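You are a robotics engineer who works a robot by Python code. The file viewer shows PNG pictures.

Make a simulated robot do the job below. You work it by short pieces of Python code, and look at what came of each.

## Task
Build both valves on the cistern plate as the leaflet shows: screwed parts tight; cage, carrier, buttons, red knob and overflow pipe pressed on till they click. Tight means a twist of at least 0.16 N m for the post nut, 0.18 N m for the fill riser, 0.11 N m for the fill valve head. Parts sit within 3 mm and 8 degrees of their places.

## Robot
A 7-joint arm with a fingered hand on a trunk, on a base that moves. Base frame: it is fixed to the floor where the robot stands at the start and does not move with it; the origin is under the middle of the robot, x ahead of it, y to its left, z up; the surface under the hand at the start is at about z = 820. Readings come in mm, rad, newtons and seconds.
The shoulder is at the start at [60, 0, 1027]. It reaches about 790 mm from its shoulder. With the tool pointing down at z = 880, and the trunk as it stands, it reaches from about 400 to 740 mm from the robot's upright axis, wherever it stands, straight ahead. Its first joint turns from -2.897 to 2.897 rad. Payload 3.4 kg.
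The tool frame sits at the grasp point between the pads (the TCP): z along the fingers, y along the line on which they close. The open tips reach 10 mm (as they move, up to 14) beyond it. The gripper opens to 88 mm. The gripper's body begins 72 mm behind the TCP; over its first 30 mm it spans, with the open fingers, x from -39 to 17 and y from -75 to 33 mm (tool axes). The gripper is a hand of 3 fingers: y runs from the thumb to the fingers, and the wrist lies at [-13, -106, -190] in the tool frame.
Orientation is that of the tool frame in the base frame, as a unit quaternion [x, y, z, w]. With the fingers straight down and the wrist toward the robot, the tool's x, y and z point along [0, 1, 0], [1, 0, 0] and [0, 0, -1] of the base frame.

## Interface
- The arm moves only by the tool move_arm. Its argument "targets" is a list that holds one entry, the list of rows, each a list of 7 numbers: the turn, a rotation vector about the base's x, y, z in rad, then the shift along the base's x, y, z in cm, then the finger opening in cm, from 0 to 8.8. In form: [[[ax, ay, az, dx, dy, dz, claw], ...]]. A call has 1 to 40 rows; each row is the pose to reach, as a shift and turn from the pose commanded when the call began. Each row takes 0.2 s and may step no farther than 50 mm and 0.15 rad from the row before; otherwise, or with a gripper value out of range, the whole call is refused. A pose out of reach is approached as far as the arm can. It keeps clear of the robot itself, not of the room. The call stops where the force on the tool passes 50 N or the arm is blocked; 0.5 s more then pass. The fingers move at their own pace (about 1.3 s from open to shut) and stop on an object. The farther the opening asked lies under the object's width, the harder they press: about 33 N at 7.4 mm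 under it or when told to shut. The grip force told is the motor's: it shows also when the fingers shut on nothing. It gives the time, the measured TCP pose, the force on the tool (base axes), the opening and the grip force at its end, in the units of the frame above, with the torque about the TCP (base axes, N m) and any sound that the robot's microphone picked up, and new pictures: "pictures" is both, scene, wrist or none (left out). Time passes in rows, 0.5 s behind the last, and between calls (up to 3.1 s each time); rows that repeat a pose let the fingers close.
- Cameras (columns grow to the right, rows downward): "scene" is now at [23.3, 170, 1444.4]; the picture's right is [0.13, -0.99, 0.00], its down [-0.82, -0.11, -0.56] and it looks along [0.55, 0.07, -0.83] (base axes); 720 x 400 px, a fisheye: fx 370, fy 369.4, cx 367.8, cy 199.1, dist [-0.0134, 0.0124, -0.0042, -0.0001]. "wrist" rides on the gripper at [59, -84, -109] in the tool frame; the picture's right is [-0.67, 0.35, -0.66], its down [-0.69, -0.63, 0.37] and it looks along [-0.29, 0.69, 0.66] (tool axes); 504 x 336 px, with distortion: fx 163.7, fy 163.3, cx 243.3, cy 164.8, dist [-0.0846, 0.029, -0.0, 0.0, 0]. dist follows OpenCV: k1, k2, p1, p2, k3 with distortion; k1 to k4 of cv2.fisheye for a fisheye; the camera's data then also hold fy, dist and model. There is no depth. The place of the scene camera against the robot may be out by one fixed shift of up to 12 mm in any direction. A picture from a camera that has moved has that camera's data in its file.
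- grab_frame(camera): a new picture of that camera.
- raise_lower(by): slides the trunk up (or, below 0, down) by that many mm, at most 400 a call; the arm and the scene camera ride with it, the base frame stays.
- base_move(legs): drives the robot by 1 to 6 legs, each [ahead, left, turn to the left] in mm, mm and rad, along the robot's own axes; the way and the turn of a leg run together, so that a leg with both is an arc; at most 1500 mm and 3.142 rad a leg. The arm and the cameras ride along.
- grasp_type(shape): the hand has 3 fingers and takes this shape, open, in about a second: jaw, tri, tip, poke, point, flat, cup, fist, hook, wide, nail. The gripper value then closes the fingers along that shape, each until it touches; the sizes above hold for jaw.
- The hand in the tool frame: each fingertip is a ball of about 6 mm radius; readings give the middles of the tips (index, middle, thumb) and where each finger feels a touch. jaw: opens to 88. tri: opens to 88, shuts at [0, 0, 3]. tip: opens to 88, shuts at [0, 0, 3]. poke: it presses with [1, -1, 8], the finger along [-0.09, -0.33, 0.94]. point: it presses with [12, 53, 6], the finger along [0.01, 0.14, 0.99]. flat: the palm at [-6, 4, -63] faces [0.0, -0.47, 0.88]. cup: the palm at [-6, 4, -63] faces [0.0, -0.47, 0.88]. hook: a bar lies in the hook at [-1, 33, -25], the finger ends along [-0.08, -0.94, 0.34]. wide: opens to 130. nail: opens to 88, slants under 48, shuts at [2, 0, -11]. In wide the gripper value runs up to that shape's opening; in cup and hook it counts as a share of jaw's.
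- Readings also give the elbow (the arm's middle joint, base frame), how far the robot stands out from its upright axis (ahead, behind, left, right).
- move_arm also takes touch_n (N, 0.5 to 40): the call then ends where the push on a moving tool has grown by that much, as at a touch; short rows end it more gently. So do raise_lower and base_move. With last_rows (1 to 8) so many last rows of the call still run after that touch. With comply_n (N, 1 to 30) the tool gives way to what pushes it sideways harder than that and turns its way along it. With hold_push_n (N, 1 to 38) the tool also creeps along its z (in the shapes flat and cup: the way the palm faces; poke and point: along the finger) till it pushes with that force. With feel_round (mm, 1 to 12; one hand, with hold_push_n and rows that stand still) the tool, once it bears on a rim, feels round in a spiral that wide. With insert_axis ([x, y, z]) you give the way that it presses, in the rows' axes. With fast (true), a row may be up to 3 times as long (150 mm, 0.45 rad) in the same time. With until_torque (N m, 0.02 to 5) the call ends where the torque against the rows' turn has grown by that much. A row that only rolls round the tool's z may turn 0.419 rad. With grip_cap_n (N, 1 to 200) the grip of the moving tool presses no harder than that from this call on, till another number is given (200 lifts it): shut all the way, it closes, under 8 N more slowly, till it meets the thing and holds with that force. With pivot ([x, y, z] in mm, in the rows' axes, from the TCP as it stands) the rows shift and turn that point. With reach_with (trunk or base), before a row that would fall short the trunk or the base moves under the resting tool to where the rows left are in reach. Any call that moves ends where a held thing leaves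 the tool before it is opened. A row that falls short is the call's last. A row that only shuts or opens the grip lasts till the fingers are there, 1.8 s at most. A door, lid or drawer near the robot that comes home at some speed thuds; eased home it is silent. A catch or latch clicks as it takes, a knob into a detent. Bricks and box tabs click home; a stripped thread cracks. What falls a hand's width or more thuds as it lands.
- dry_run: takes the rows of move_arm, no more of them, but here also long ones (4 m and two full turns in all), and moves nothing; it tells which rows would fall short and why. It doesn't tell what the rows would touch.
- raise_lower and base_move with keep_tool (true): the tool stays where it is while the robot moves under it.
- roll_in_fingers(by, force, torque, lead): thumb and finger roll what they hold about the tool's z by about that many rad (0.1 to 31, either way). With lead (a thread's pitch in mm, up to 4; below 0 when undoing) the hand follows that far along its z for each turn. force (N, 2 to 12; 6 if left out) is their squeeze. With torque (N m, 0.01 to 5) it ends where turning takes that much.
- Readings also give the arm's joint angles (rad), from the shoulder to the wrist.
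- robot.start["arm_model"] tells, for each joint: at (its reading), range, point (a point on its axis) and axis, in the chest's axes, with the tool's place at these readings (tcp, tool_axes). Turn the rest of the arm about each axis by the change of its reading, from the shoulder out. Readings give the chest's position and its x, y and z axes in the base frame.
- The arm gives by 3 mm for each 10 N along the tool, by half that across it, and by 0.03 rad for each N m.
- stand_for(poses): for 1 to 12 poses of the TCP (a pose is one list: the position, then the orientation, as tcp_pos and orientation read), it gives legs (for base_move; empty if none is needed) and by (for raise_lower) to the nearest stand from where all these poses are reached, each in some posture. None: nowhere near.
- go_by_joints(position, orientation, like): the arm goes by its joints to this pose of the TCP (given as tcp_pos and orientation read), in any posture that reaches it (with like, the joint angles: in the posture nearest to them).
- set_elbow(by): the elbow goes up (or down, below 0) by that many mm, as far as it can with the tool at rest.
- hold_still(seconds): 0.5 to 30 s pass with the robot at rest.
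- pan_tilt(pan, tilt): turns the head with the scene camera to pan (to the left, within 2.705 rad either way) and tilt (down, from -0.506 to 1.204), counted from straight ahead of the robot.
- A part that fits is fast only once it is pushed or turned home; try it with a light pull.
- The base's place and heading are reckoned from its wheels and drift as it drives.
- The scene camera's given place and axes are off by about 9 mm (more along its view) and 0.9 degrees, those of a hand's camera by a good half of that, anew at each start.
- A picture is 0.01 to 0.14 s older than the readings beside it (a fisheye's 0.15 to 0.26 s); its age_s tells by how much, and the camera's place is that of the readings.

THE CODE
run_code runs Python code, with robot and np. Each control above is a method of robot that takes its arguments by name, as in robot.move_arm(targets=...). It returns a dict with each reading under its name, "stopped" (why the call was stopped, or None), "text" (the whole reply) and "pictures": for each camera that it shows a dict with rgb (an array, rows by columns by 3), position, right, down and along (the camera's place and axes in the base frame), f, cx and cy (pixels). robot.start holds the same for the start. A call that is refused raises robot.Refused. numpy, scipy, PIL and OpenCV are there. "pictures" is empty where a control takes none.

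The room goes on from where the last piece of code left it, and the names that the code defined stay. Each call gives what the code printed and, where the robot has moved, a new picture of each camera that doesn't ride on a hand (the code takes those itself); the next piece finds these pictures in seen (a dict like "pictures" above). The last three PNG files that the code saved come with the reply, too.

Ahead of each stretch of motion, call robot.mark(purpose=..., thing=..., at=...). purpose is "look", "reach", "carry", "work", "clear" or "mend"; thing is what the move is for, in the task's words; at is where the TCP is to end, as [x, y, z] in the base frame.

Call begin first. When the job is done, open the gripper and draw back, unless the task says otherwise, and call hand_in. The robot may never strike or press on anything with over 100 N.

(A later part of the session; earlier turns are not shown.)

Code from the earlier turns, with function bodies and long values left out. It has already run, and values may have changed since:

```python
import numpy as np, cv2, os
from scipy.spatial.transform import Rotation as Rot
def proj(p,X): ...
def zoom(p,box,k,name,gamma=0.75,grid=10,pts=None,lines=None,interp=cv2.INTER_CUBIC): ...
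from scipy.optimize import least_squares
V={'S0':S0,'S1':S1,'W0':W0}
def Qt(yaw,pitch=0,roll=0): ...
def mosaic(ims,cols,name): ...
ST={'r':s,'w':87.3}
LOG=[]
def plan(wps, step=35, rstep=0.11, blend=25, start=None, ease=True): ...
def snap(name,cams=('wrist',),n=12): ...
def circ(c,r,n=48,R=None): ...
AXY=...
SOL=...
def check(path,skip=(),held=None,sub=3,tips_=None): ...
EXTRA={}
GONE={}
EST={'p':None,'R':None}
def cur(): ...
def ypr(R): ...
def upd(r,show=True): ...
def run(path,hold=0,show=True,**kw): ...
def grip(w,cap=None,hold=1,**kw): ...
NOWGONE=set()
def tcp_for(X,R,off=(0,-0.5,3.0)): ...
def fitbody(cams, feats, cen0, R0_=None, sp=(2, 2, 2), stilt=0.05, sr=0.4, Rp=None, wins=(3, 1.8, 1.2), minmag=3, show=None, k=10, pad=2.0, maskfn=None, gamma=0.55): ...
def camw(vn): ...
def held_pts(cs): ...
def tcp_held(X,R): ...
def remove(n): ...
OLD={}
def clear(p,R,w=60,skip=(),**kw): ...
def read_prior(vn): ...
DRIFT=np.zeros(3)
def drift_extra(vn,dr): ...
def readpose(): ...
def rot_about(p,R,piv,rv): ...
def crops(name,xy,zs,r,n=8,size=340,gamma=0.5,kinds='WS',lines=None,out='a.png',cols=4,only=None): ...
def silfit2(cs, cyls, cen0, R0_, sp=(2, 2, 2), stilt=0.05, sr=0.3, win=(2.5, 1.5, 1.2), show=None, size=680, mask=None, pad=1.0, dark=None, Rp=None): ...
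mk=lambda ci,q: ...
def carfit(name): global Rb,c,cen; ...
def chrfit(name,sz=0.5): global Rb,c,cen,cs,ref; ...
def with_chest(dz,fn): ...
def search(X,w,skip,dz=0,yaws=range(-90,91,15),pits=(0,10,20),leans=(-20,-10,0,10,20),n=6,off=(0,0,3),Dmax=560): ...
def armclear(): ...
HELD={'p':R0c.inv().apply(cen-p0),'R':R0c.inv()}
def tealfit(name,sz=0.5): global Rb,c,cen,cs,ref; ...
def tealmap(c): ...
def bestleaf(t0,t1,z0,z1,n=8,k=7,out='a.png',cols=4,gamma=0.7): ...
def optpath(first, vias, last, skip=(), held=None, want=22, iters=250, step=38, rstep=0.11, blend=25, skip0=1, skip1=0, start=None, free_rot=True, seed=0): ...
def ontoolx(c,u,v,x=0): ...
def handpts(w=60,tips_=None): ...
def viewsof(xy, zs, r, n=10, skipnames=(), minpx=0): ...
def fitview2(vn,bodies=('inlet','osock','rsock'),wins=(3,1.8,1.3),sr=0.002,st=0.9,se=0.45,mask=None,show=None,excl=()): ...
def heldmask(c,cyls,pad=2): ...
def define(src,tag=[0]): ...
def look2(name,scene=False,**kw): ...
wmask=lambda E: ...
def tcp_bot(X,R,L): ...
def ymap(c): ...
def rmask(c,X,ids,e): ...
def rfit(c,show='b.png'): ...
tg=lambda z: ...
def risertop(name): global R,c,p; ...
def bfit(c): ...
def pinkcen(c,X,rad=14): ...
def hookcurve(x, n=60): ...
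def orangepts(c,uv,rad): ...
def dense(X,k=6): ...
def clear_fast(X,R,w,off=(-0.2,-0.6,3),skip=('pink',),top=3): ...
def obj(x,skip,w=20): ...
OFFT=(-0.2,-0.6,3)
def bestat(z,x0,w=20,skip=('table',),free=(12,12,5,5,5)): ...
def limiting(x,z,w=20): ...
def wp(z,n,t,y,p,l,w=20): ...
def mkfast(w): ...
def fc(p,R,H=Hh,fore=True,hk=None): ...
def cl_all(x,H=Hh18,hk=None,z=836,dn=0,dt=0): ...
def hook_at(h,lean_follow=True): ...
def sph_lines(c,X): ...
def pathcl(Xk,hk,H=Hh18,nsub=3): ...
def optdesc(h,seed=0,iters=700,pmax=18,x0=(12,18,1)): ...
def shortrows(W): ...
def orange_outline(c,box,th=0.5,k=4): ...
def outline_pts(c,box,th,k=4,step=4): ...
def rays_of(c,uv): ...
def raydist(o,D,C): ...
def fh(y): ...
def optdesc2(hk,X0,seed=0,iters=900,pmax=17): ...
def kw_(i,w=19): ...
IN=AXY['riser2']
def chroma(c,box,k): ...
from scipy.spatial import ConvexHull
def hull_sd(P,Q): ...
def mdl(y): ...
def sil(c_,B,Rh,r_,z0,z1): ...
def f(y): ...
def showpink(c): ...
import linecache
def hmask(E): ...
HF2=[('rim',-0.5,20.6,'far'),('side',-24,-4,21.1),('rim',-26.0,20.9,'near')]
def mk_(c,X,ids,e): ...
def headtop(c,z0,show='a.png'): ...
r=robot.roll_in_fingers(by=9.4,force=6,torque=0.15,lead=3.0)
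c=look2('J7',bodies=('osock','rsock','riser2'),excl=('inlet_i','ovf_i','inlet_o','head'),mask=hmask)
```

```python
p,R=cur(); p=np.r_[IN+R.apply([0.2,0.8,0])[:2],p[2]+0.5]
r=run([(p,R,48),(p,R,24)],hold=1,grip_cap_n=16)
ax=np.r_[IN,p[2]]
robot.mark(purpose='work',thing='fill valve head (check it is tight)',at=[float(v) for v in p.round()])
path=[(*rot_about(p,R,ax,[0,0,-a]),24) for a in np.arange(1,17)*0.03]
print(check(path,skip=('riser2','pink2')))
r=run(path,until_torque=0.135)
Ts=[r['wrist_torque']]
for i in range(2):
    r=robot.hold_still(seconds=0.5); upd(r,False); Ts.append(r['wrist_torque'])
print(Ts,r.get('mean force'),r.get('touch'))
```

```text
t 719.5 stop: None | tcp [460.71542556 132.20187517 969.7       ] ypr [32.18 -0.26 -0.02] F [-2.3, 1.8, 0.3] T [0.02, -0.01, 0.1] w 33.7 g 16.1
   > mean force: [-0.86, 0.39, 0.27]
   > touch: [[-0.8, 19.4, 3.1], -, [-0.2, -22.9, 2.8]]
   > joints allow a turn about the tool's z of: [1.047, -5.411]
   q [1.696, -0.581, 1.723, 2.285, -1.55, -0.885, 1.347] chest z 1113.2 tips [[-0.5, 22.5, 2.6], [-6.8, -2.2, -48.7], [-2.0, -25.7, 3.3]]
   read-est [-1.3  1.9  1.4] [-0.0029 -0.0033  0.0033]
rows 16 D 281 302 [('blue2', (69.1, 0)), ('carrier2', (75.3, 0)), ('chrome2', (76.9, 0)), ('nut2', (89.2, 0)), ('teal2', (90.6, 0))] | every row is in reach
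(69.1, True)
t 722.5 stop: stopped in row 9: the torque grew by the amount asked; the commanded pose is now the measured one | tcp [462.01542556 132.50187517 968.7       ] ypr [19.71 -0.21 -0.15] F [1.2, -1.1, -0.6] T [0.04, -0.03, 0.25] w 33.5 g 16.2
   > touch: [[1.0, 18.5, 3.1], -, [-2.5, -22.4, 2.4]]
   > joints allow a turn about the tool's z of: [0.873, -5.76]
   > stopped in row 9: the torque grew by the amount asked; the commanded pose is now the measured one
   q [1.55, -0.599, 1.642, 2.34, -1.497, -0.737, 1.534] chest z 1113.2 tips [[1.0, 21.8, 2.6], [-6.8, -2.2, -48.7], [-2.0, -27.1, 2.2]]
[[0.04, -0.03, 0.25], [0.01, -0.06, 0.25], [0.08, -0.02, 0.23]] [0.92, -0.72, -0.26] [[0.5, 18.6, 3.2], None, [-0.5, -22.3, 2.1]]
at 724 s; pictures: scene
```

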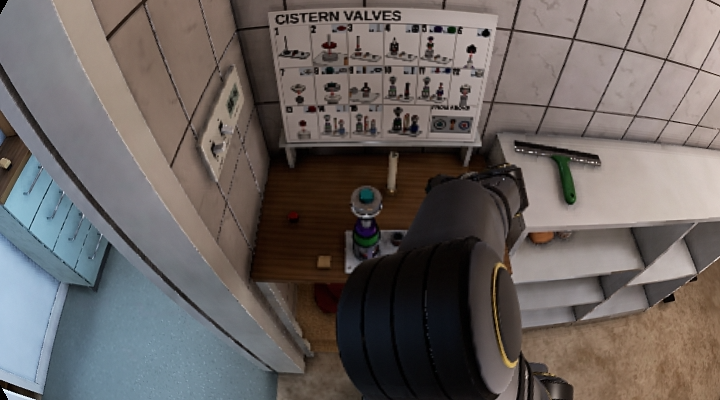

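```python
print([(L_['clock'],l) for L_ in LOG for l in L_['text'].split('\n') if 'heard' in l])
EST['p'],EST['R']=readpose(); EST['p']=EST['p']+[-0.2,-1.5,-0.7]
SOL['head2']=[(21.2,948,975.3),(3.6,975,984)]; AXY['head2']=IN.copy()
vs=viewsof(AXY['knob'],(820,835),11,n=12,skipnames=('knob',)); 
print([(v,round(np.linalg.norm(camw(v)['position']-np.r_[AXY['knob'],830]))) for v in vs])
vs=sorted(vs+['WD7','WE7'],key=lambda v:np.linalg.norm(camw(v)['position']-np.r_[AXY['knob'],830]))
crops('knob',AXY['knob'],(818,838),13,only=list(dict.fromkeys(vs))[:8],size=380,lines=[(820,10.5),(833.7,10.5)])
```

```text
[(35.6, 'heard: thud'), (150.6, 'heard: snap'), (193.7, 'heard: thud'), (334.1, 'heard: snap'), (351.7, 'heard: snap'), (390.3, 'heard: snap')]
[('WA5', 120), ('WZ4', 120), ('WY2', 164), ('WX2', 274), ('WS2', 269), ('WG6', 155), ('WY4', 137), ('WH6', 166), ('WB5', 151), ('WF6', 179), ('WR2', 288), ('WX4', 164)]
at 724 s; pictures: a.png
```

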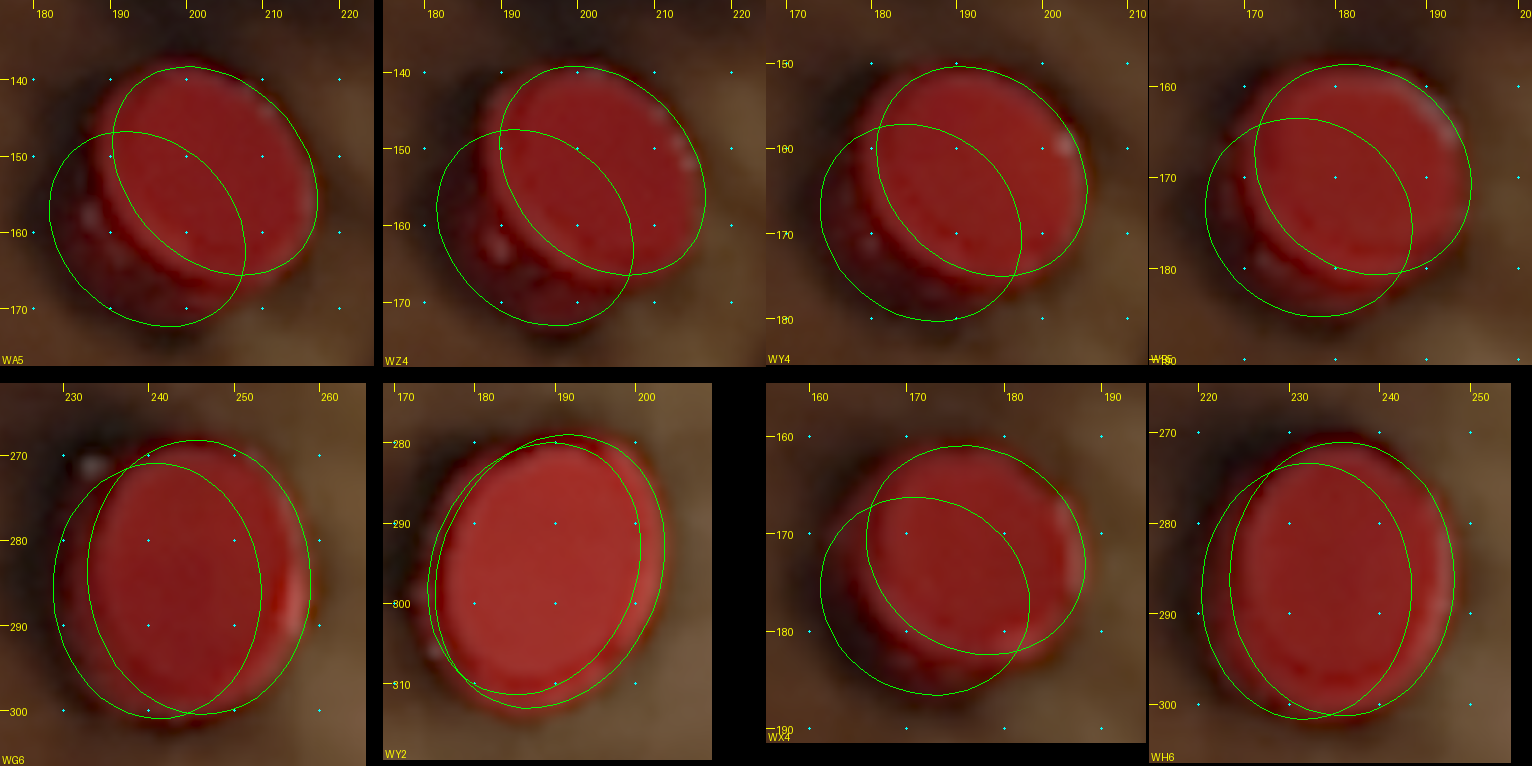

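```python
cams=[camw(v) for v in ['WA5','WY4','WG6','WY2','WD7','WE7']]
cen,_=fitbody(cams,[('rim',0,10.8,'far'),('side',-11,-2,11)],np.r_[AXY['knob'],833.2],sp=(2,2,2),stilt=0.003,sr=0.6,show='a.png',k=6)
AXY['knob']=cen[:2].copy(); SOL['knob']=[(11.3,820,834)]
Xk=np.r_[cen[:2],828.5]
for yaw in range(-10,91,10):
    rw=[]
    for pit,ln in ((0,0),(0,8),(0,-8)):
        R=Qt(yaw,pit,ln); o,D=clear(tcp_for(Xk,R,OFFT),R,38,skip=('knob','table','under'),top=2); rw.append(o[0])
    R=Qt(yaw,0,0); W=[(np.array([480,160,1050.]),Qt(30,0,0),58),(np.array([500,300,1060.]),Qt(max(yaw,40),0,0),58),(tcp_for(Xk+[0,0,120],R,OFFT),R,58),(tcp_for(Xk,R,OFFT),R,58)]
    print(yaw,rw,D,shortrows(W)[0])
```

```text
fit n [24, 22, 26, 31, 22, 24] mad 0.3 cen [480.99 438.81 833.76] [0.06 0.05 0.13] tilt deg(x,y) [-0.   0.1] [0.2 0.2] dr [-0.57 -0.78]
-10 [('wallL', -20.2), ('wallL', -3.3), ('wallL', -35.9)] 532 [3, 4]
0 [('wallL', -5.5), ('wallL', 11.7), ('wallL', -21.5)] 516 [3, 4]
10 [('wallL', 11.2), ('wallL', 28.1), ('wallL', -4.5)] 503 []
20 [('wallL', 29.3), ('chrome2', 18.8), ('wallL', 14.3)] 493 []
30 [('chrome2', 27.5), ('chrome2', 5.1), ('wallL', 34.6)] 485 []
40 [('chrome2', 14.1), ('chrome2', -4.0), ('chrome2', 34.3)] 482 []
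50 [('chrome2', 4.3), ('chrome2', -7.1), ('chrome2', 19.8)] 483 []
60 [('chrome2', -0.5), ('chrome2', -5.8), ('chrome2', 8.1)] 487 []
70 [('chrome2', -1.1), ('teal2', -5.1), ('chrome2', 0.9)] 495 []
80 [('teal2', -1.3), ('teal2', -6.5), ('chrome2', -0.9)] 506 []
90 [('teal2', -2.2), ('teal2', -15.4), ('chrome2', -1.1)] 520 []
at 724 s; pictures: scene, a.png
```

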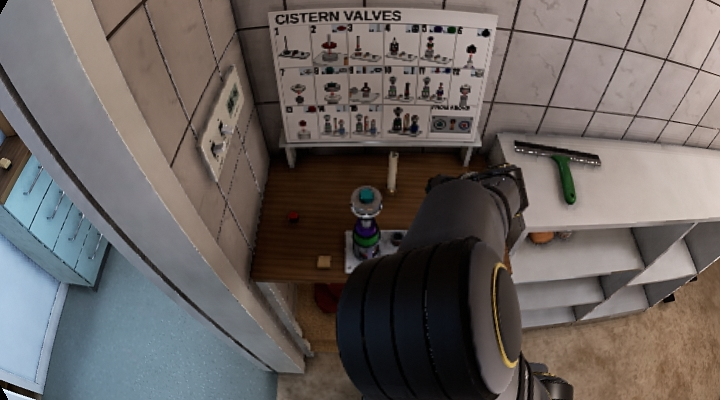

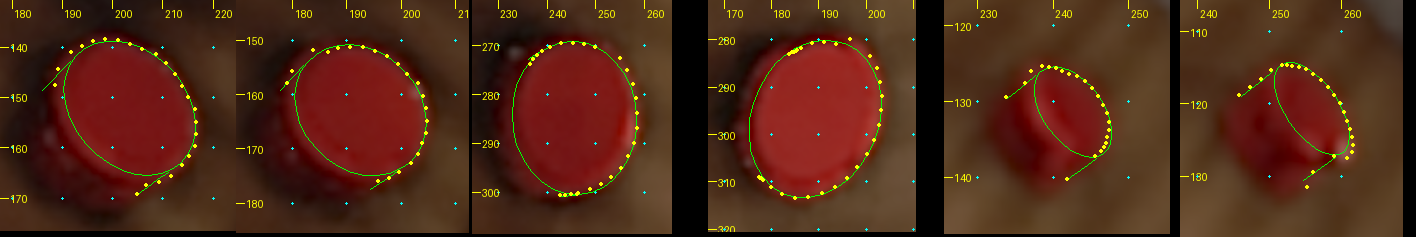

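```python
Rg=Qt(25,0,-2); Xk=np.r_[AXY['knob'],828.6]; gK=(tcp_for(Xk,Rg,OFFT),Rg,36); preK=(gK[0]+[0,0,22],Rg,36)
p,R=cur(); ST['w']=56
rel=[(p,R,56)]
pa=optpath([(p+[0,0,28],R,56)],[(np.array([515,190,1015.]),(22,0,0),46),(np.array([530,310,985.]),(24,0,0),36),(np.array([495,415,915.]),(25,0,-2),36)],[(gK[0]+[0,-3,45],Rg,36),preK],want=28,iters=250,step=38,skip0=2,skip1=2)
print(check(pa)); print([round(clear(p,R,w,top=1)[0][0][1]) for p,R,w in pa]); print(shortrows(pa+[gK]))
ST['w']=24
```

```text
vias [[478.0, 165.0, 1028.0, 18.0, -1.0, 0.0], [546.0, 312.0, 984.0, 18.0, 0.0, -1.0], [503.0, 413.0, 898.0, 23.0, 1.0, -3.0]] min clear 28.2 len 478
rows 13 D 291 480 [('head2', (4.2, 0)), ('knob', (14.9, 12)), ('riser2', (16.6, 0)), ('pink2', (20.5, 0)), ('table', (25.3, 12))] | every row is in reach
(4.2, True)
[8, 26, 42, 37, 30, 42, 47, 46, 38, 45, 47, 27, 15]
([], 'every row is in reach')
at 724 s; pictures: scene
```

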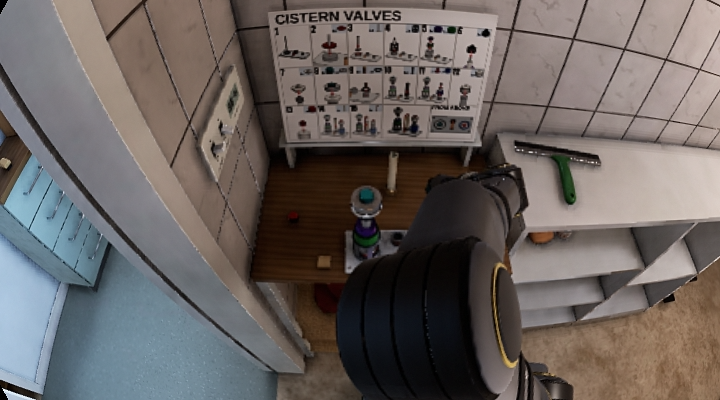

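```python
for L_ in [L_ for L_ in LOG if L_['tcp_pos'][1]>380 and L_['tcp_pos'][2]<860][-4:]: print(L_['clock'],L_['tcp_pos'],L_['elbow'],ypr(Rot.from_quat(L_['orientation'])))
p,R=cur()
robot.mark(purpose='clear',thing='fill valve head',at=[float(v) for v in (p+[0,0,30]).round()])
r=run([(p,R,56),(p+[0,0,8],R,56)],show=False)
robot.mark(purpose='reach',thing='red knob',at=[float(v) for v in gK[0].round()])
r=run(pa[:-3]); e,ac=armclear(); print(e,ac)
if ac[0][1]>35 and not r['stopped']:
    r=run(pa[-3:]); print(armclear())
c=look2('K7',bodies=(),excl=('inlet_i','ovf_i','inlet_o','head','knob'))
zoom(c,(0,0,504,336),2.5,'a.png',gamma=0.6,grid=0,lines=[proj(c,circ([*AXY['knob'],z],10.6,40)) for z in (820,833.7)])
```

```text
405.1 [496.5, 389.7, 816.1] [173.6, 239.6, 1194.0] [-4.83 -0.17  0.15]
406.7 [495.5, 388.4, 852.4] [167.3, 230.5, 1218.2] [-5.    0.15  0.17]
576.9 [531.0, 480.9, 854.1] [196.5, 240.9, 1164.5] [-1.97 -0.82 26.95]
578.7 [532.8, 480.9, 854.0] [201.5, 241.3, 1162.8] [-2.05 -0.8  26.93]
t 728.0 stop: None | tcp [503.71542556 400.60187517 911.1       ] ypr [21.43 -1.14 -2.64] F [0.0, 0.7, 1.0] T [0.01, -0.03, -0.01] w 38.0 g 0.1
   > joints allow a turn about the tool's z of: [0.175, -1.571]
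   q [1.571, -1.19, 1.977, 1.538, -1.611, -0.606, 2.47] chest z 1113.0 tips [[0.0, 24.5, 2.7], [-6.8, -2.8, -41.1], [0.8, -24.8, 1.9]]
   read-est [-4.8  1.5  1.6] [ 0.0065  0.0031 -0.0082]
[ 131.9  248.6 1195.7] [('chrome2', np.float64(59.7)), ('teal2', np.float64(61.5))]
t 729.1 stop: None | tcp [479.11542556 440.30187517 856.2       ] ypr [24.48  0.26 -1.79] F [-0.1, 0.4, -0.2] T [-0.02, -0.04, 0.0] w 38.0 g 0.1
   > joints allow a turn about the tool's z of: [0.175, -1.396]
   q [1.585, -1.295, 2.079, 1.417, -1.587, -0.546, 2.52] chest z 1112.2 tips [[0.0, 24.5, 2.7], [-6.8, -2.8, -41.1], [0.8, -24.8, 1.9]]
   read-est [-2.2  0.9  2.6] [ 0.0001  0.0058 -0.0091]
(array([ 133.4,  255.8, 1167.2]), [('chrome2', np.float64(59.3)), ('carrier2', np.float64(62.0))])
  WK7 n 9 mad 0.32 rot [ 0.     -0.      0.0001] tr [-0.   0.1  0.1] [0.67 0.41 0.72]
  seen [478.8 440.6 856. ] [24.44  0.21 -1.76] seen-read [-0.3  0.3 -0.2]
  seen-est [-2.48  1.22  2.36] [ 0.0011  0.0055 -0.0099]
at 729 s; pictures: scene, a.png
```

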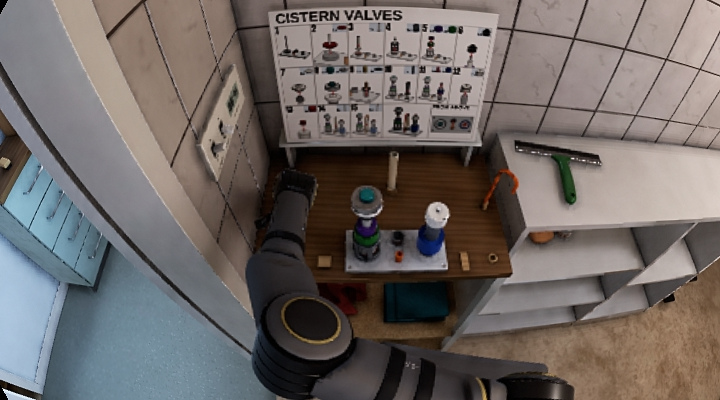

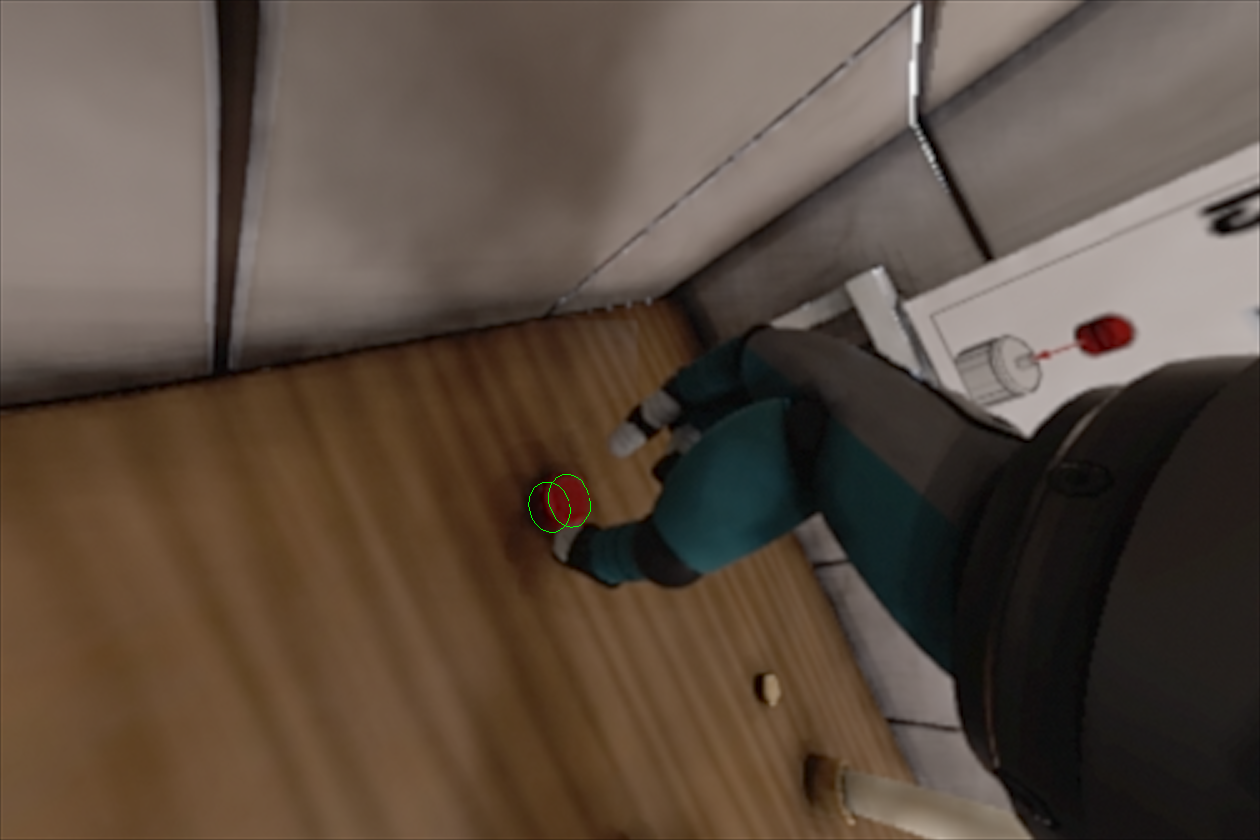

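```python
KF=[('rim',0,10.3,'far'),('side',-11,-2,10.4)]
cen,_=fitbody([c],KF,np.r_[AXY['knob'],833.7],sp=(2,2,0.3),stilt=0.003,sr=0.3,show='b.png')
Xk=np.r_[cen[:2],828.7]; Rg=Qt(24.5,0,-0.5); pg=tcp_for(Xk,Rg,(-0.2,-0.5,3))
pa=plan([(pg,Rg,36)],step=9,ease=False); print(check(pa,skip=('knob',)))
r=run(pa,touch_n=4)
snap('L7'); GONE['WL7']=set(NOWGONE); V['WL7']['est']=cur(); EXTRA['WL7']=read_prior('WL7')+drift_extra('WL7',DRIFT); c=camw('WL7'); EST['p'],EST['R']=c['pose']
cen,_=fitbody([c],KF,np.r_[cen[:2],833.7],sp=(2,2,0.3),stilt=0.003,sr=0.3,show='a.png')
p,R=cur(); print(p,'knob top in tool',R.inv().apply(cen-p).round(2))
```

```text
fit n [13] mad 0.27 cen [480.87 438.42 833.68] [0.47 0.31 0.3 ] tilt deg(x,y) [0. 0.] [0.2 0.2] dr [ 0.01 -0.34]
rows 3 D 482 484 [('table', (3.4, 2)), ('under', (23.2, 2)), ('wallL', (33.0, 0)), ('frame', (36.3, 0)), ('chrome2', (37.0, 2))] | every row is in reach
(3.4, True)
t 730.6 stop: None | tcp [482.51542556 437.70187517 830.9       ] ypr [24.48 -0.2  -0.92] F [0.1, -0.3, 0.3] T [0.01, 0.01, -0.02] w 38.0 g 0.1
   > joints allow a turn about the tool's z of: [0.0, -1.222]
   q [1.621, -1.332, 2.131, 1.401, -1.491, -0.504, 2.433] chest z 1112.2 tips [[0.0, 24.5, 2.7], [-6.8, -2.8, -41.1], [0.8, -24.8, 1.9]]
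   read-est [ 1.4 -1.2 -0.8] [-0.0037 -0.0073 -0.0003]
  fit n [14] mad 0.29 cen [482.48 440.49 833.72] [0.56 0.26 0.3 ] tilt deg(x,y) [-0.  0.] [0.2 0.2] dr [ 0.05 -0.11]
[481.96698211 439.25076603 831.33112955] knob top in tool [ 0.63  1.17 -2.4 ]
at 731 s; pictures: scene, b.png, a.png
```

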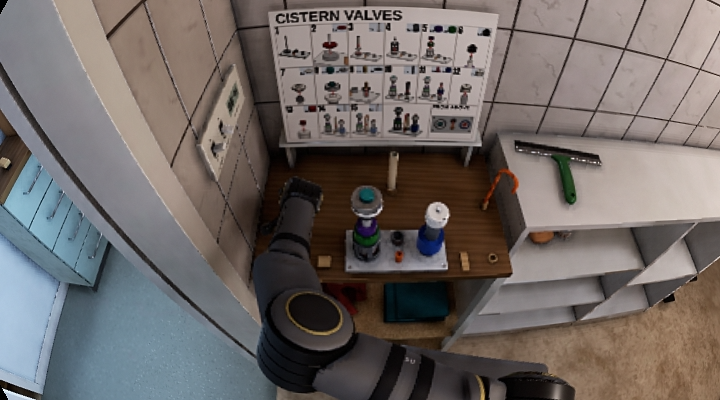

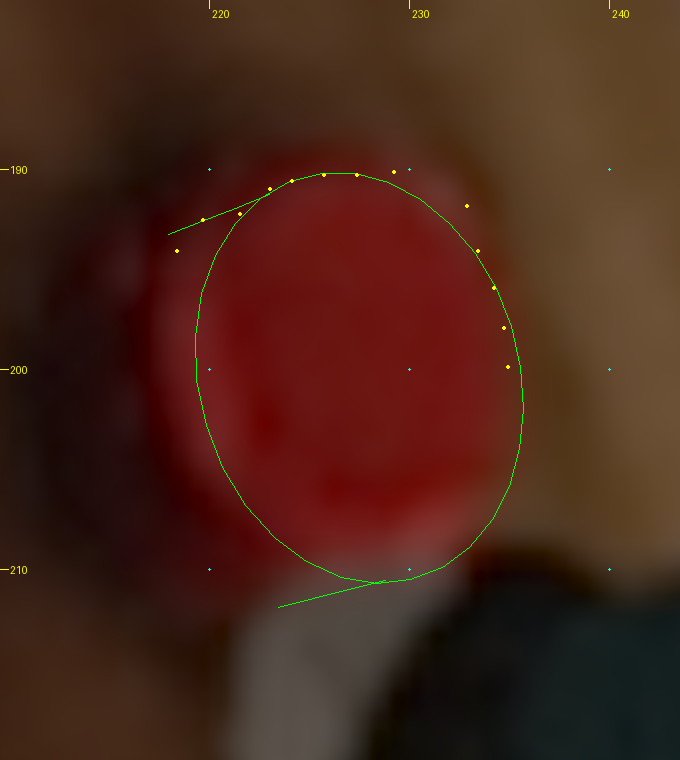

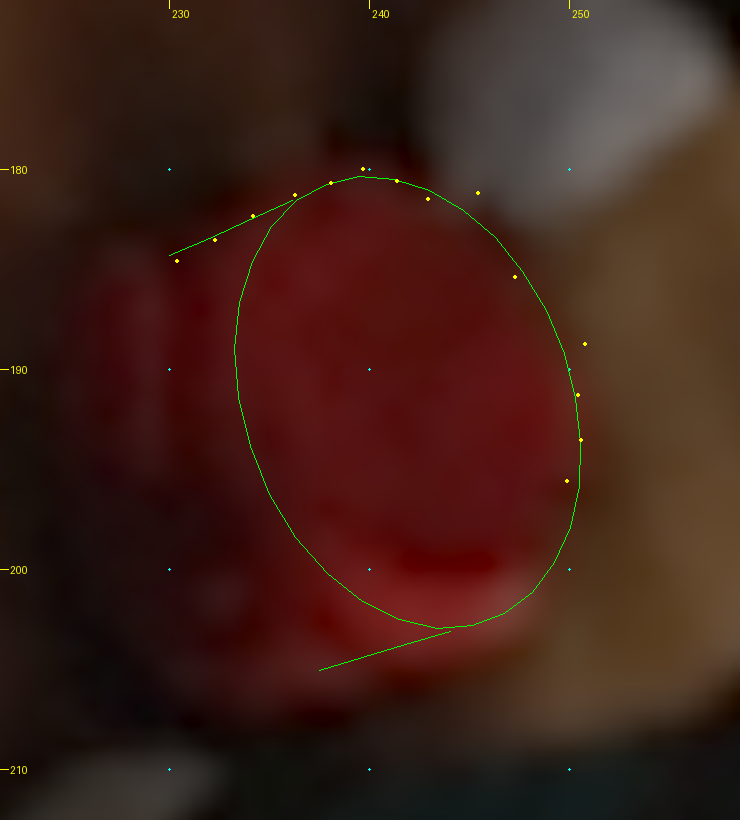

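```python
def hullfit(c,Q,cen0,R0_,r0,h,sp=(2,2,0.3),sr=0.4,stilt=0.002,se=0.4,Rp=None,ch=0.8):
    Rp=Rp or Rot.identity(); Q=np.array(Q,float)
    def un(x): return np.array(cen0)+x[:3],R0_*Rot.from_rotvec([x[3],x[4],0]),r0+x[5]
    def S(x):
        ce,Rh,r_=un(x); return proj(c,ce+Rh.apply(np.vstack([circ([0,0,0],r_-ch,48),circ([0,0,-ch],r_,48),circ([0,0,-h+ch],r_,48),circ([0,0,-h],r_-ch,48)])))
    so=least_squares(lambda x:np.r_[hull_sd(S(x),Q)/se,Rp.inv().apply(x[:3])/np.array(sp),x[3:5]/stilt,x[5]/sr],np.zeros(6)); x=so.x
    P_=S(x); hh=ConvexHull(P_); L=P_[np.r_[hh.vertices,hh.vertices[0]]]
    ce,Rh,r_=un(x); print('  hull cen',ce.round(2),'r',round(r_,2),'res',(so.fun[:len(Q)]*se).round(1)); return ce,Rh,r_,L
def redmap(c):
    rgb=np.asarray(c['rgb'],np.float32); s=(rgb[...,0]-1.5*rgb[...,1])/(rgb[...,0]+12); return np.dstack([np.clip(s*300+40,0,255)]*3)
Q=[(229,184),(234,181.8),(239,179.8),(250.8,191),(250.3,198),(248,202.8),(243,205.3),(238,207),(224.7,192),(225.2,187)]
ce,Rh,rk,L=hullfit(c,Q,np.r_[cen[:2],833.7],Rot.identity(),10.9,13.9)
print('in tool',R.inv().apply(ce-p).round(2))
mosaic([zoom(c,(218,174,258,214),16,None,gamma=0.4,lines=[L],pts=np.array(Q)),zoom(redmap(c),(218,174,258,214),16,None,gamma=1,lines=[L])],2,'a.png')
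```

```text
hull cen [482.97 440.1  833.71] r 11.31 res [ 0.1  0.1  0.2  0.1 -0.5 -0.2  0.3  0.5 -0.7  0.3]
in tool [ 0.02  1.32 -2.38]
at 731 s; pictures: a.png
```

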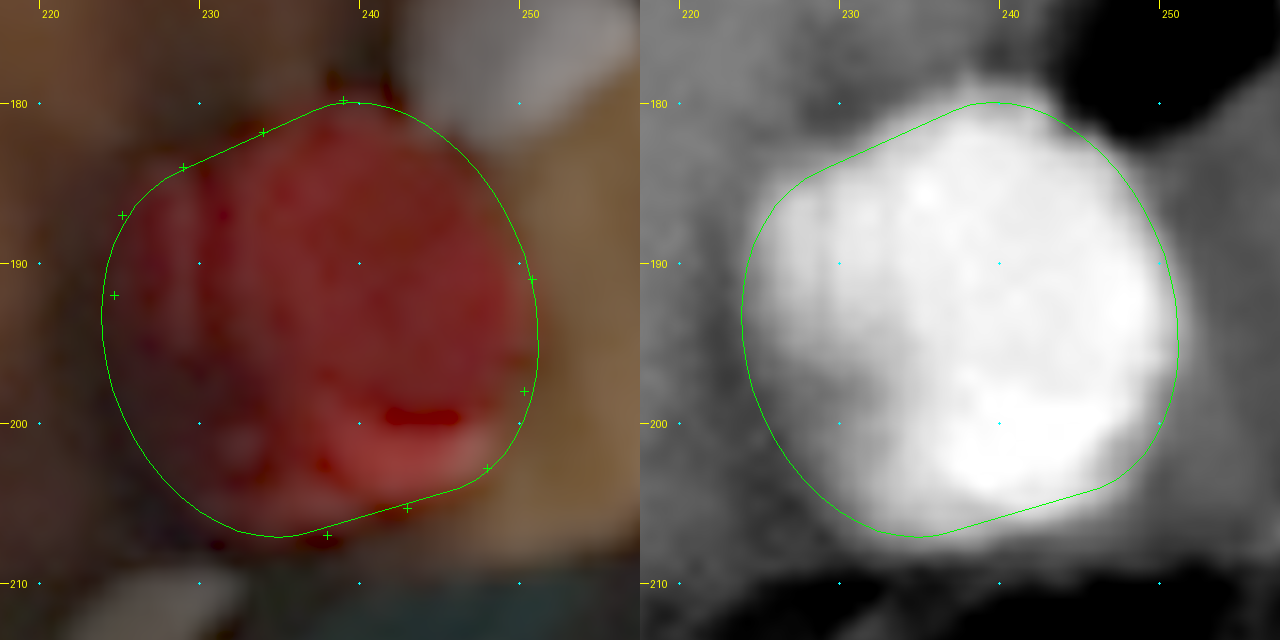

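```python
r=grip(12,cap=3,hold=1)
p,R=cur()
robot.mark(purpose='carry',thing='red knob',at=[461.6,129.6,987.0])
r=run([(p+[0,0,4],R,12),(p+[0.5,-0.5,11],R,12),(p+[2,-3,19],R,12)])
snap('M7'); GONE['WM7']=set(NOWGONE)|{'knob'}; V['WM7']['est']=cur(); EXTRA['WM7']=read_prior('WM7')+drift_extra('WM7',DRIFT); c=camw('WM7'); p,R=c['pose']
_,_,_,L=hullfit(c,Q[:1],p+R.apply([0,-0.8,-2.4]),Rot.identity(),11.2,13.9,sp=(.01,.01,.01),sr=0.001)
mosaic([zoom(c,(218,174,258,214),16,None,gamma=0.4,lines=[L]),zoom(redmap(c),(218,174,258,214),16,None,gamma=1,lines=[L])],2,'a.png')
```

```text
t 732.0 stop: None | tcp [482.61542556 437.60187517 830.8       ] ypr [24.48 -0.2  -0.92] F [-0.8, 0.0, 0.3] T [0.0, -0.01, -0.02] w 18.7 g 2.6
   > mean force: [0.19, -0.05, -0.3]
   > touch: [[1.3, 10.0, 2.7], -, [2.1, -9.8, 1.2]]
   > joints allow a turn about the tool's z of: [0.0, -1.222]
   q [1.621, -1.332, 2.131, 1.403, -1.491, -0.504, 2.431] chest z 1112.2 tips [[-0.7, 14.6, 3.2], [-7.2, -2.7, -44.4], [0.0, -14.8, 1.6]]
   read-est [ 0.6 -1.6 -0.5] [-0.0002  0.0007 -0.0004]
t 733.2 stop: None | tcp [485.21542556 435.40187517 849.7       ] ypr [24.48 -0.2  -0.92] F [-0.4, 0.1, -0.1] T [0.01, 0.0, 0.01] w 18.6 g 3.3
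   > touch: [[1.3, 9.6, 2.1], -, [1.6, -9.9, 0.9]]
   > joints allow a turn about the tool's z of: [0.175, -1.396]
   q [1.609, -1.295, 2.101, 1.431, -1.515, -0.536, 2.436] chest z 1112.2 tips [[-0.7, 14.6, 3.2], [-7.2, -2.7, -44.4], [0.0, -14.8, 1.6]]
   read-est [ 1.2 -0.8 -0.6] [-0.0002  0.0007 -0.0004]
  hull cen [484.17 434.38 852.09] r 11.2 res [1.3]
at 733 s; pictures: scene, a.png
```

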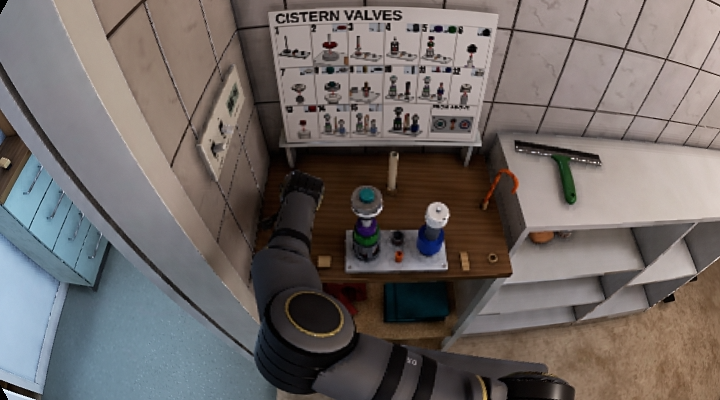

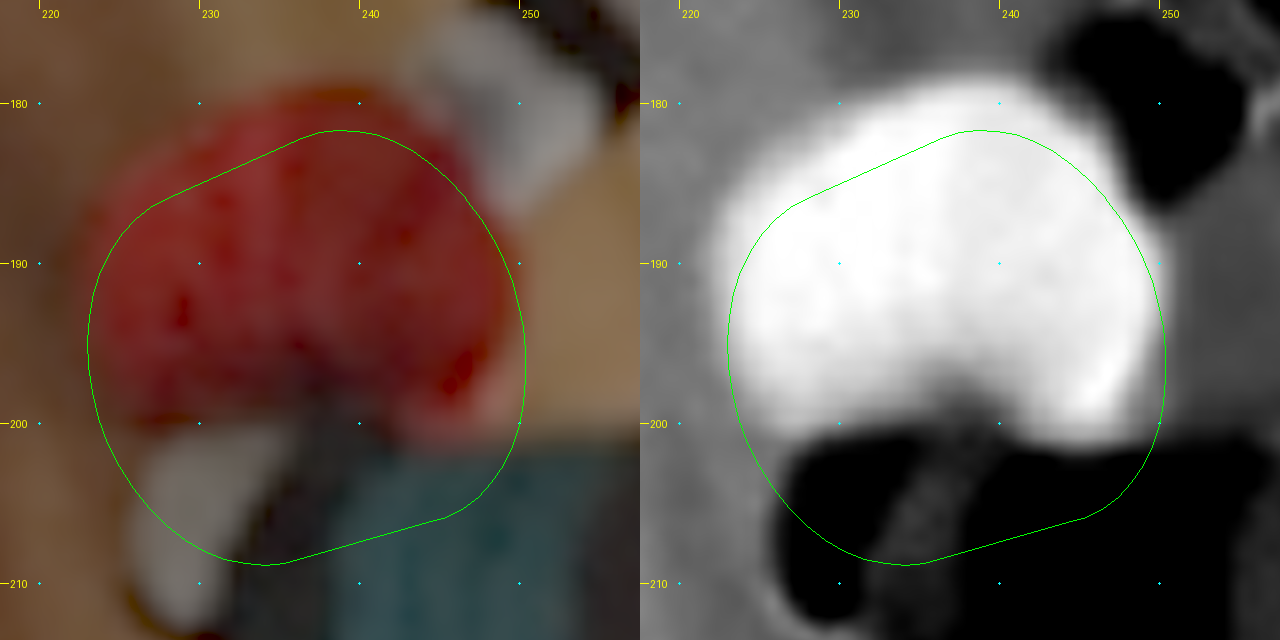

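```python
Q=[(225,185),(229,182.3),(234,180.3),(238,179.7),(242,180.6),(249.6,189),(249.8,194),(249,198.5),(222.6,190),(222.9,195),(224.4,199)]
for st in (0.002,0.1):
    ce,Rh,rk,L=hullfit(c,Q,p+R.apply([1,-0.2,-2.4]),Rot.identity(),11.2,13.9,sp=(3,0.6,1.0),Rp=R,sr=0.15,stilt=st)
    print('top in tool',R.inv().apply(ce-p).round(2),'axis in tool',(R.inv()*Rh).apply([0,0,1]).round(3))
mosaic([zoom(c,(218,174,258,214),16,None,gamma=0.4,lines=[L],pts=np.array(Q)),zoom(redmap(c),(218,174,258,214),16,None,gamma=1,lines=[L])],2,'a.png')
```

```text
hull cen [483.86 436.69 852.8 ] r 11.15 res [ 0.2  0.5  0.2 -0.5 -0.5  0.5 -0.1 -0.1  0.1 -0.2 -0.4]
top in tool [ 2.02  0.35 -3.13] axis in tool [-0.016  0.004 -1.   ]
  hull cen [483.97 436.21 852.41] r 11.15 res [ 0.1  0.1  0.4 -0.2 -0.6  0.3 -0.1 -0.   0.2 -0.1 -0.4]
top in tool [ 1.57  0.14 -2.75] axis in tool [-0.055 -0.084 -0.995]
at 733 s; pictures: a.png
```

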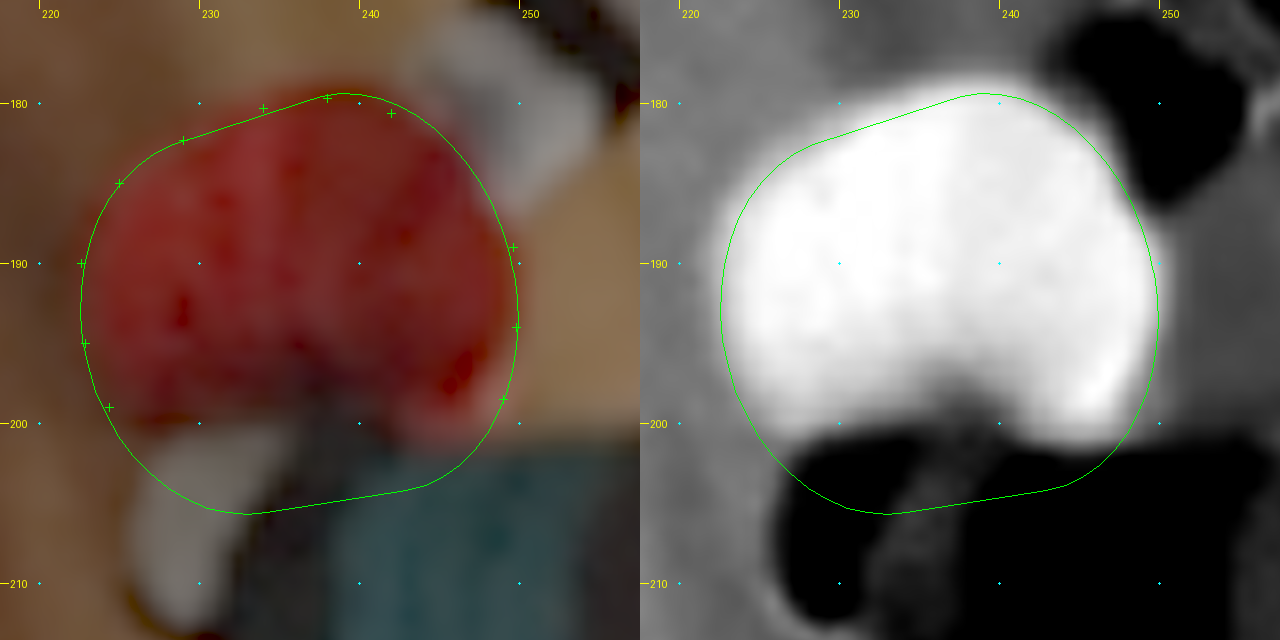

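```python
r=upd(robot.hold_still(seconds=2.0))
snap('N7'); GONE['WN7']=set(NOWGONE)|{'knob'}; V['WN7']['est']=cur(); EXTRA['WN7']=read_prior('WN7')+drift_extra('WN7',DRIFT); c2=camw('WN7')
def redcen(c):
    m=redmap(c)[174:214,218:258,0]; w=np.clip((m-170)/50,0,1); y,x=np.mgrid[174:214,218:258]; return (w*x).sum()/w.sum(),(w*y).sum()/w.sum(),w.sum()
print(np.round(redcen(c),2),np.round(redcen(c2),2))
mosaic([zoom(c,(218,174,258,214),16,None,gamma=0.4,lines=[L]),zoom(c2,(218,174,258,214),16,None,gamma=0.4,lines=[L])],2,'a.png')
```

```text
t 735.2 stop: None | tcp [485.31542556 435.40187517 849.8       ] ypr [24.48 -0.2  -0.92] F [0.1, -0.2, -0.2] T [0.0, 0.0, 0.0] w 19.8 g 3.2
   > mean force: [-0.04, 0.07, -0.26]
   > touch: [[1.7, 10.0, 1.9], -, [0.6, -11.2, 0.9]]
   q [1.609, -1.295, 2.1, 1.431, -1.517, -0.536, 2.438] chest z 1112.2 tips [[0.5, 14.4, 3.3], [-7.2, -2.7, -44.4], [-0.2, -15.2, 1.6]]
[236.29 189.36 404.18] [236.44 189.91 416.01]
at 735 s; pictures: scene, a.png
```

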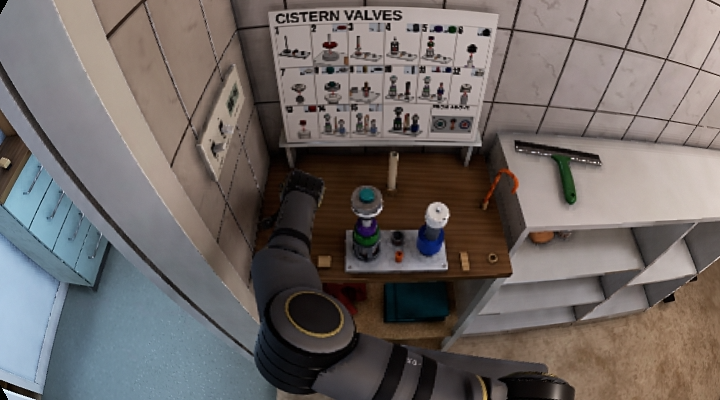

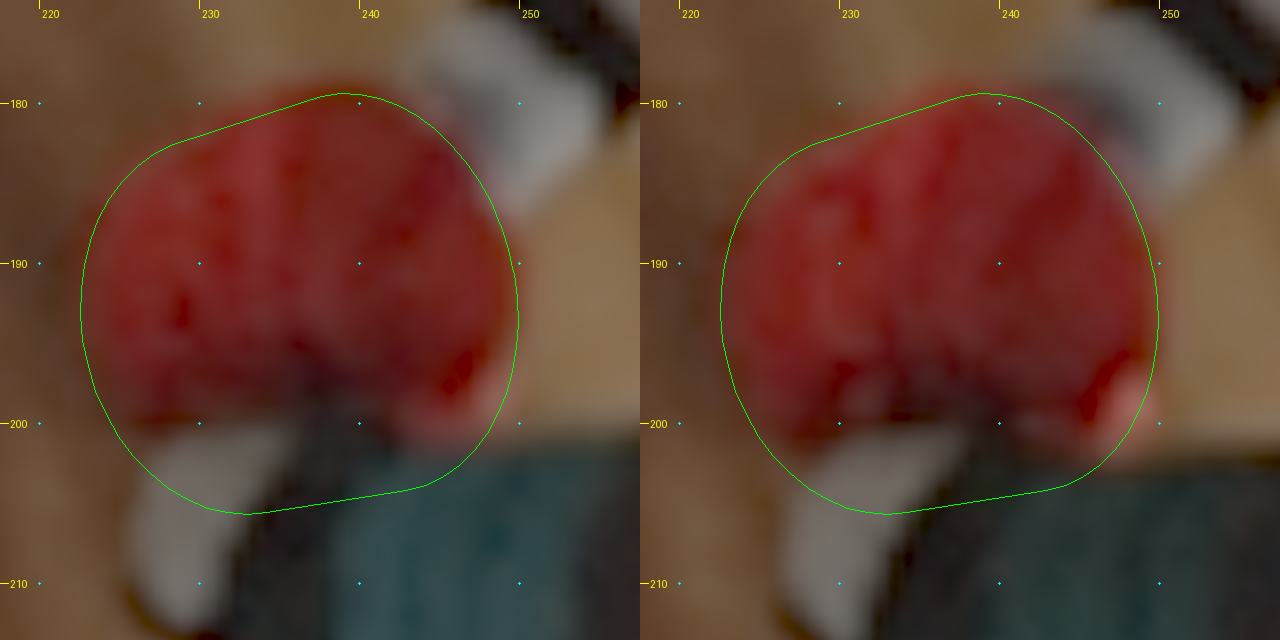

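```python
remove('knob')
ims=[]
for vn,zt,xy in (('WW3',846,OLD['head'][0]),('WI',846,OLD['head'][0]),('WE7',845.9,np.array([528.2,329.2])),('WJ7',975.0,IN+[-0.4,-0.2])):
    c_=camw(vn); ce_=proj(c_,np.r_[xy,zt+4])[0]; s=163*14/np.linalg.norm(np.r_[xy,zt]-c_['position'])*1.3
    ims.append(zoom(c_,(ce_[0]-s,ce_[1]-s,ce_[0]+s,ce_[1]+s),190/s,None,gamma=1.3,grid=0,lines=[proj(c_,circ([*xy,zt+h],3.6,30)) for h in (0,8)]))
mosaic(ims,4,'a.png')
HELD['p']=np.array([1.8,0.0,11.1]); HELD['R']=Rot.from_euler('x',np.pi); hp=held_pts([(11.3,0,14)])
Rr=Qt(22,0,0); hov=(tcp_held(np.r_[IN,988],Rr),Rr,12)
pa=optpath([(cur()[0]+[5,-8,25],cur()[1],12)],[(np.array([520,380,935.]),(23,0,-1),12),(np.array([540,290,1000.]),(20,0,0),12),(np.array([485,165,1025.]),(20,0,0),12)],[(hov[0]+[3,5,14],Rr,12),hov],held=hp,want=26,iters=250,step=27,skip0=1,skip1=2)
print(check(pa,held=hp)); print([round(clear(p,R,w,held=hp,top=1)[0][0][1]) for p,R,w in pa])
```

```text
vias [[510.0, 353.0, 947.0, 24.0, 0.0, -1.0], [519.0, 282.0, 984.0, 24.0, -0.0, -2.0], [489.0, 205.0, 1013.0, 22.0, -1.0, 0.0]] min clear 26.2 len 407
rows 16 D 301 479 [('head2', (7.4, 15)), ('pink2', (21.9, 15)), ('table', (23.8, 0)), ('chrome2', (25.7, 9)), ('carrier2', (26.2, 9))] | every row is in reach
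(7.4, True)
[33, 38, 38, 31, 33, 37, 39, 32, 27, 26, 32, 40, 31, 18, 12, 7]
at 735 s; pictures: scene, a.png
```

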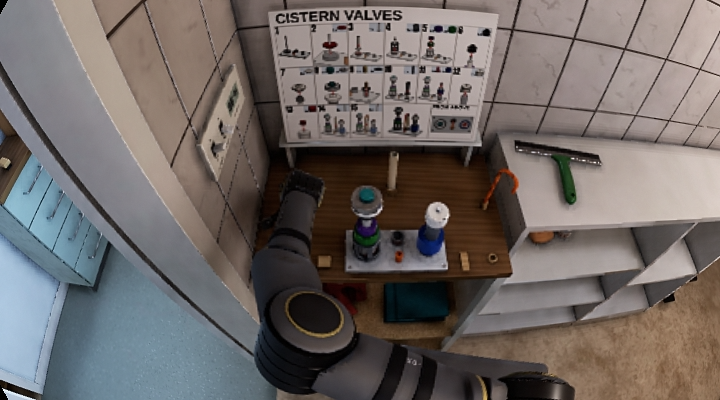

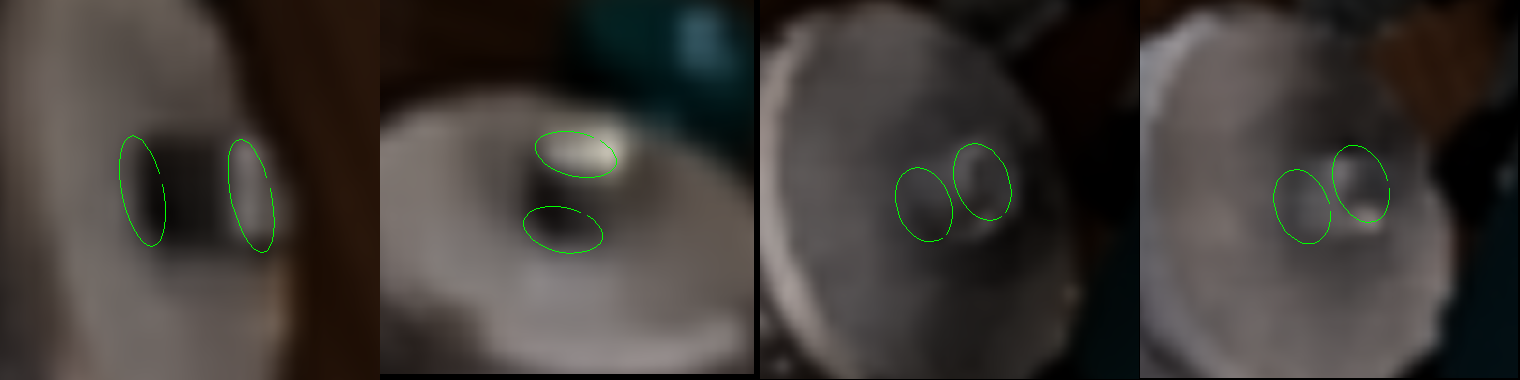

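```python
robot.mark(purpose='carry',thing='red knob',at=[float(v) for v in hov[0].round()])
r=run(pa)
def hmask2(E): return ~((E[:,0]>188)&(E[:,0]<268)&(E[:,1]>168)&(E[:,1]<235))
c=look2('O7',bodies=('osock','rsock','riser2'),excl=('inlet_i','ovf_i','inlet_o','head','knob'),mask=hmask2)
p,R=cur()
def redmask(c,X,ids,e):
    m=redmap(c)[...,0]; m=cv2.dilate((m>150).astype('uint8'),np.ones((5,5),'uint8')); ii=np.clip(np.round(e).astype(int),0,[503,335]); return m[ii[:,1],ii[:,0]]==0
ceH,_=fitbody([c],HF2,np.r_[IN,975.],sp=(0.7,0.7,0.5),stilt=0.003,sr=0.15,maskfn=redmask,wins=(3,1.8,1.2),show='b.png')
print('head top',(ceH-[*IN,0]).round(2))
_,_,_,L=hullfit(c,Q[:1],p+R.apply([1.8,0,-2.8]),Rot.identity(),11.15,13.9,sp=(.01,.01,.01),sr=0.001)
mosaic([zoom(c,(214,172,258,216),16,None,gamma=0.6,lines=[L]),zoom(redmap(c),(214,172,258,216),16,None,gamma=1,lines=[L])],2,'a.png')
```

```text
t 739.7 stop: None | tcp [463.31542556 128.90187517 994.        ] ypr [22.07  0.21  0.41] F [0.3, -0.2, 0.5] T [0.03, 0.01, 0.02] w 18.7 g 2.9
   > touch: [[2.6, 10.0, 2.2], -, [2.3, -10.7, 1.0]]
   > joints allow a turn about the tool's z of: [0.873, -5.585]
   q [1.501, -0.583, 1.531, 2.297, -1.642, -0.81, 1.62] chest z 1112.7 tips [[0.5, 14.4, 3.3], [-7.2, -2.7, -44.4], [-0.2, -15.2, 2.5]]
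   read-est [ 0.7  0.8 -5.1] [0.0037 0.0071 0.0013]
  WO7 n 107 mad 0.22 rot [ 0.0027  0.0005 -0.0029] tr [ 0.6 -0.8  0.1] [0.48 0.44 0.4 ]
  seen [463.1 127.6 995. ] [21.88  0.15  0.57] seen-read [-0.2 -1.3  1. ]
  seen-est [ 0.48 -0.54 -4.06] [ 0.0067  0.0079 -0.002 ]
  fit n [58] mad 0.16 cen [460.85 129.6  974.98] [0.32 0.09 0.45] tilt deg(x,y) [ 0. -0.] [0.2 0.2] dr [ 0.18 -0.34  0.1 ]
head top [ -0.75   0.   974.98]
  hull cen [462.11 129.05 997.85] r 11.15 res [0.7]
at 740 s; pictures: scene, b.png, a.png
```

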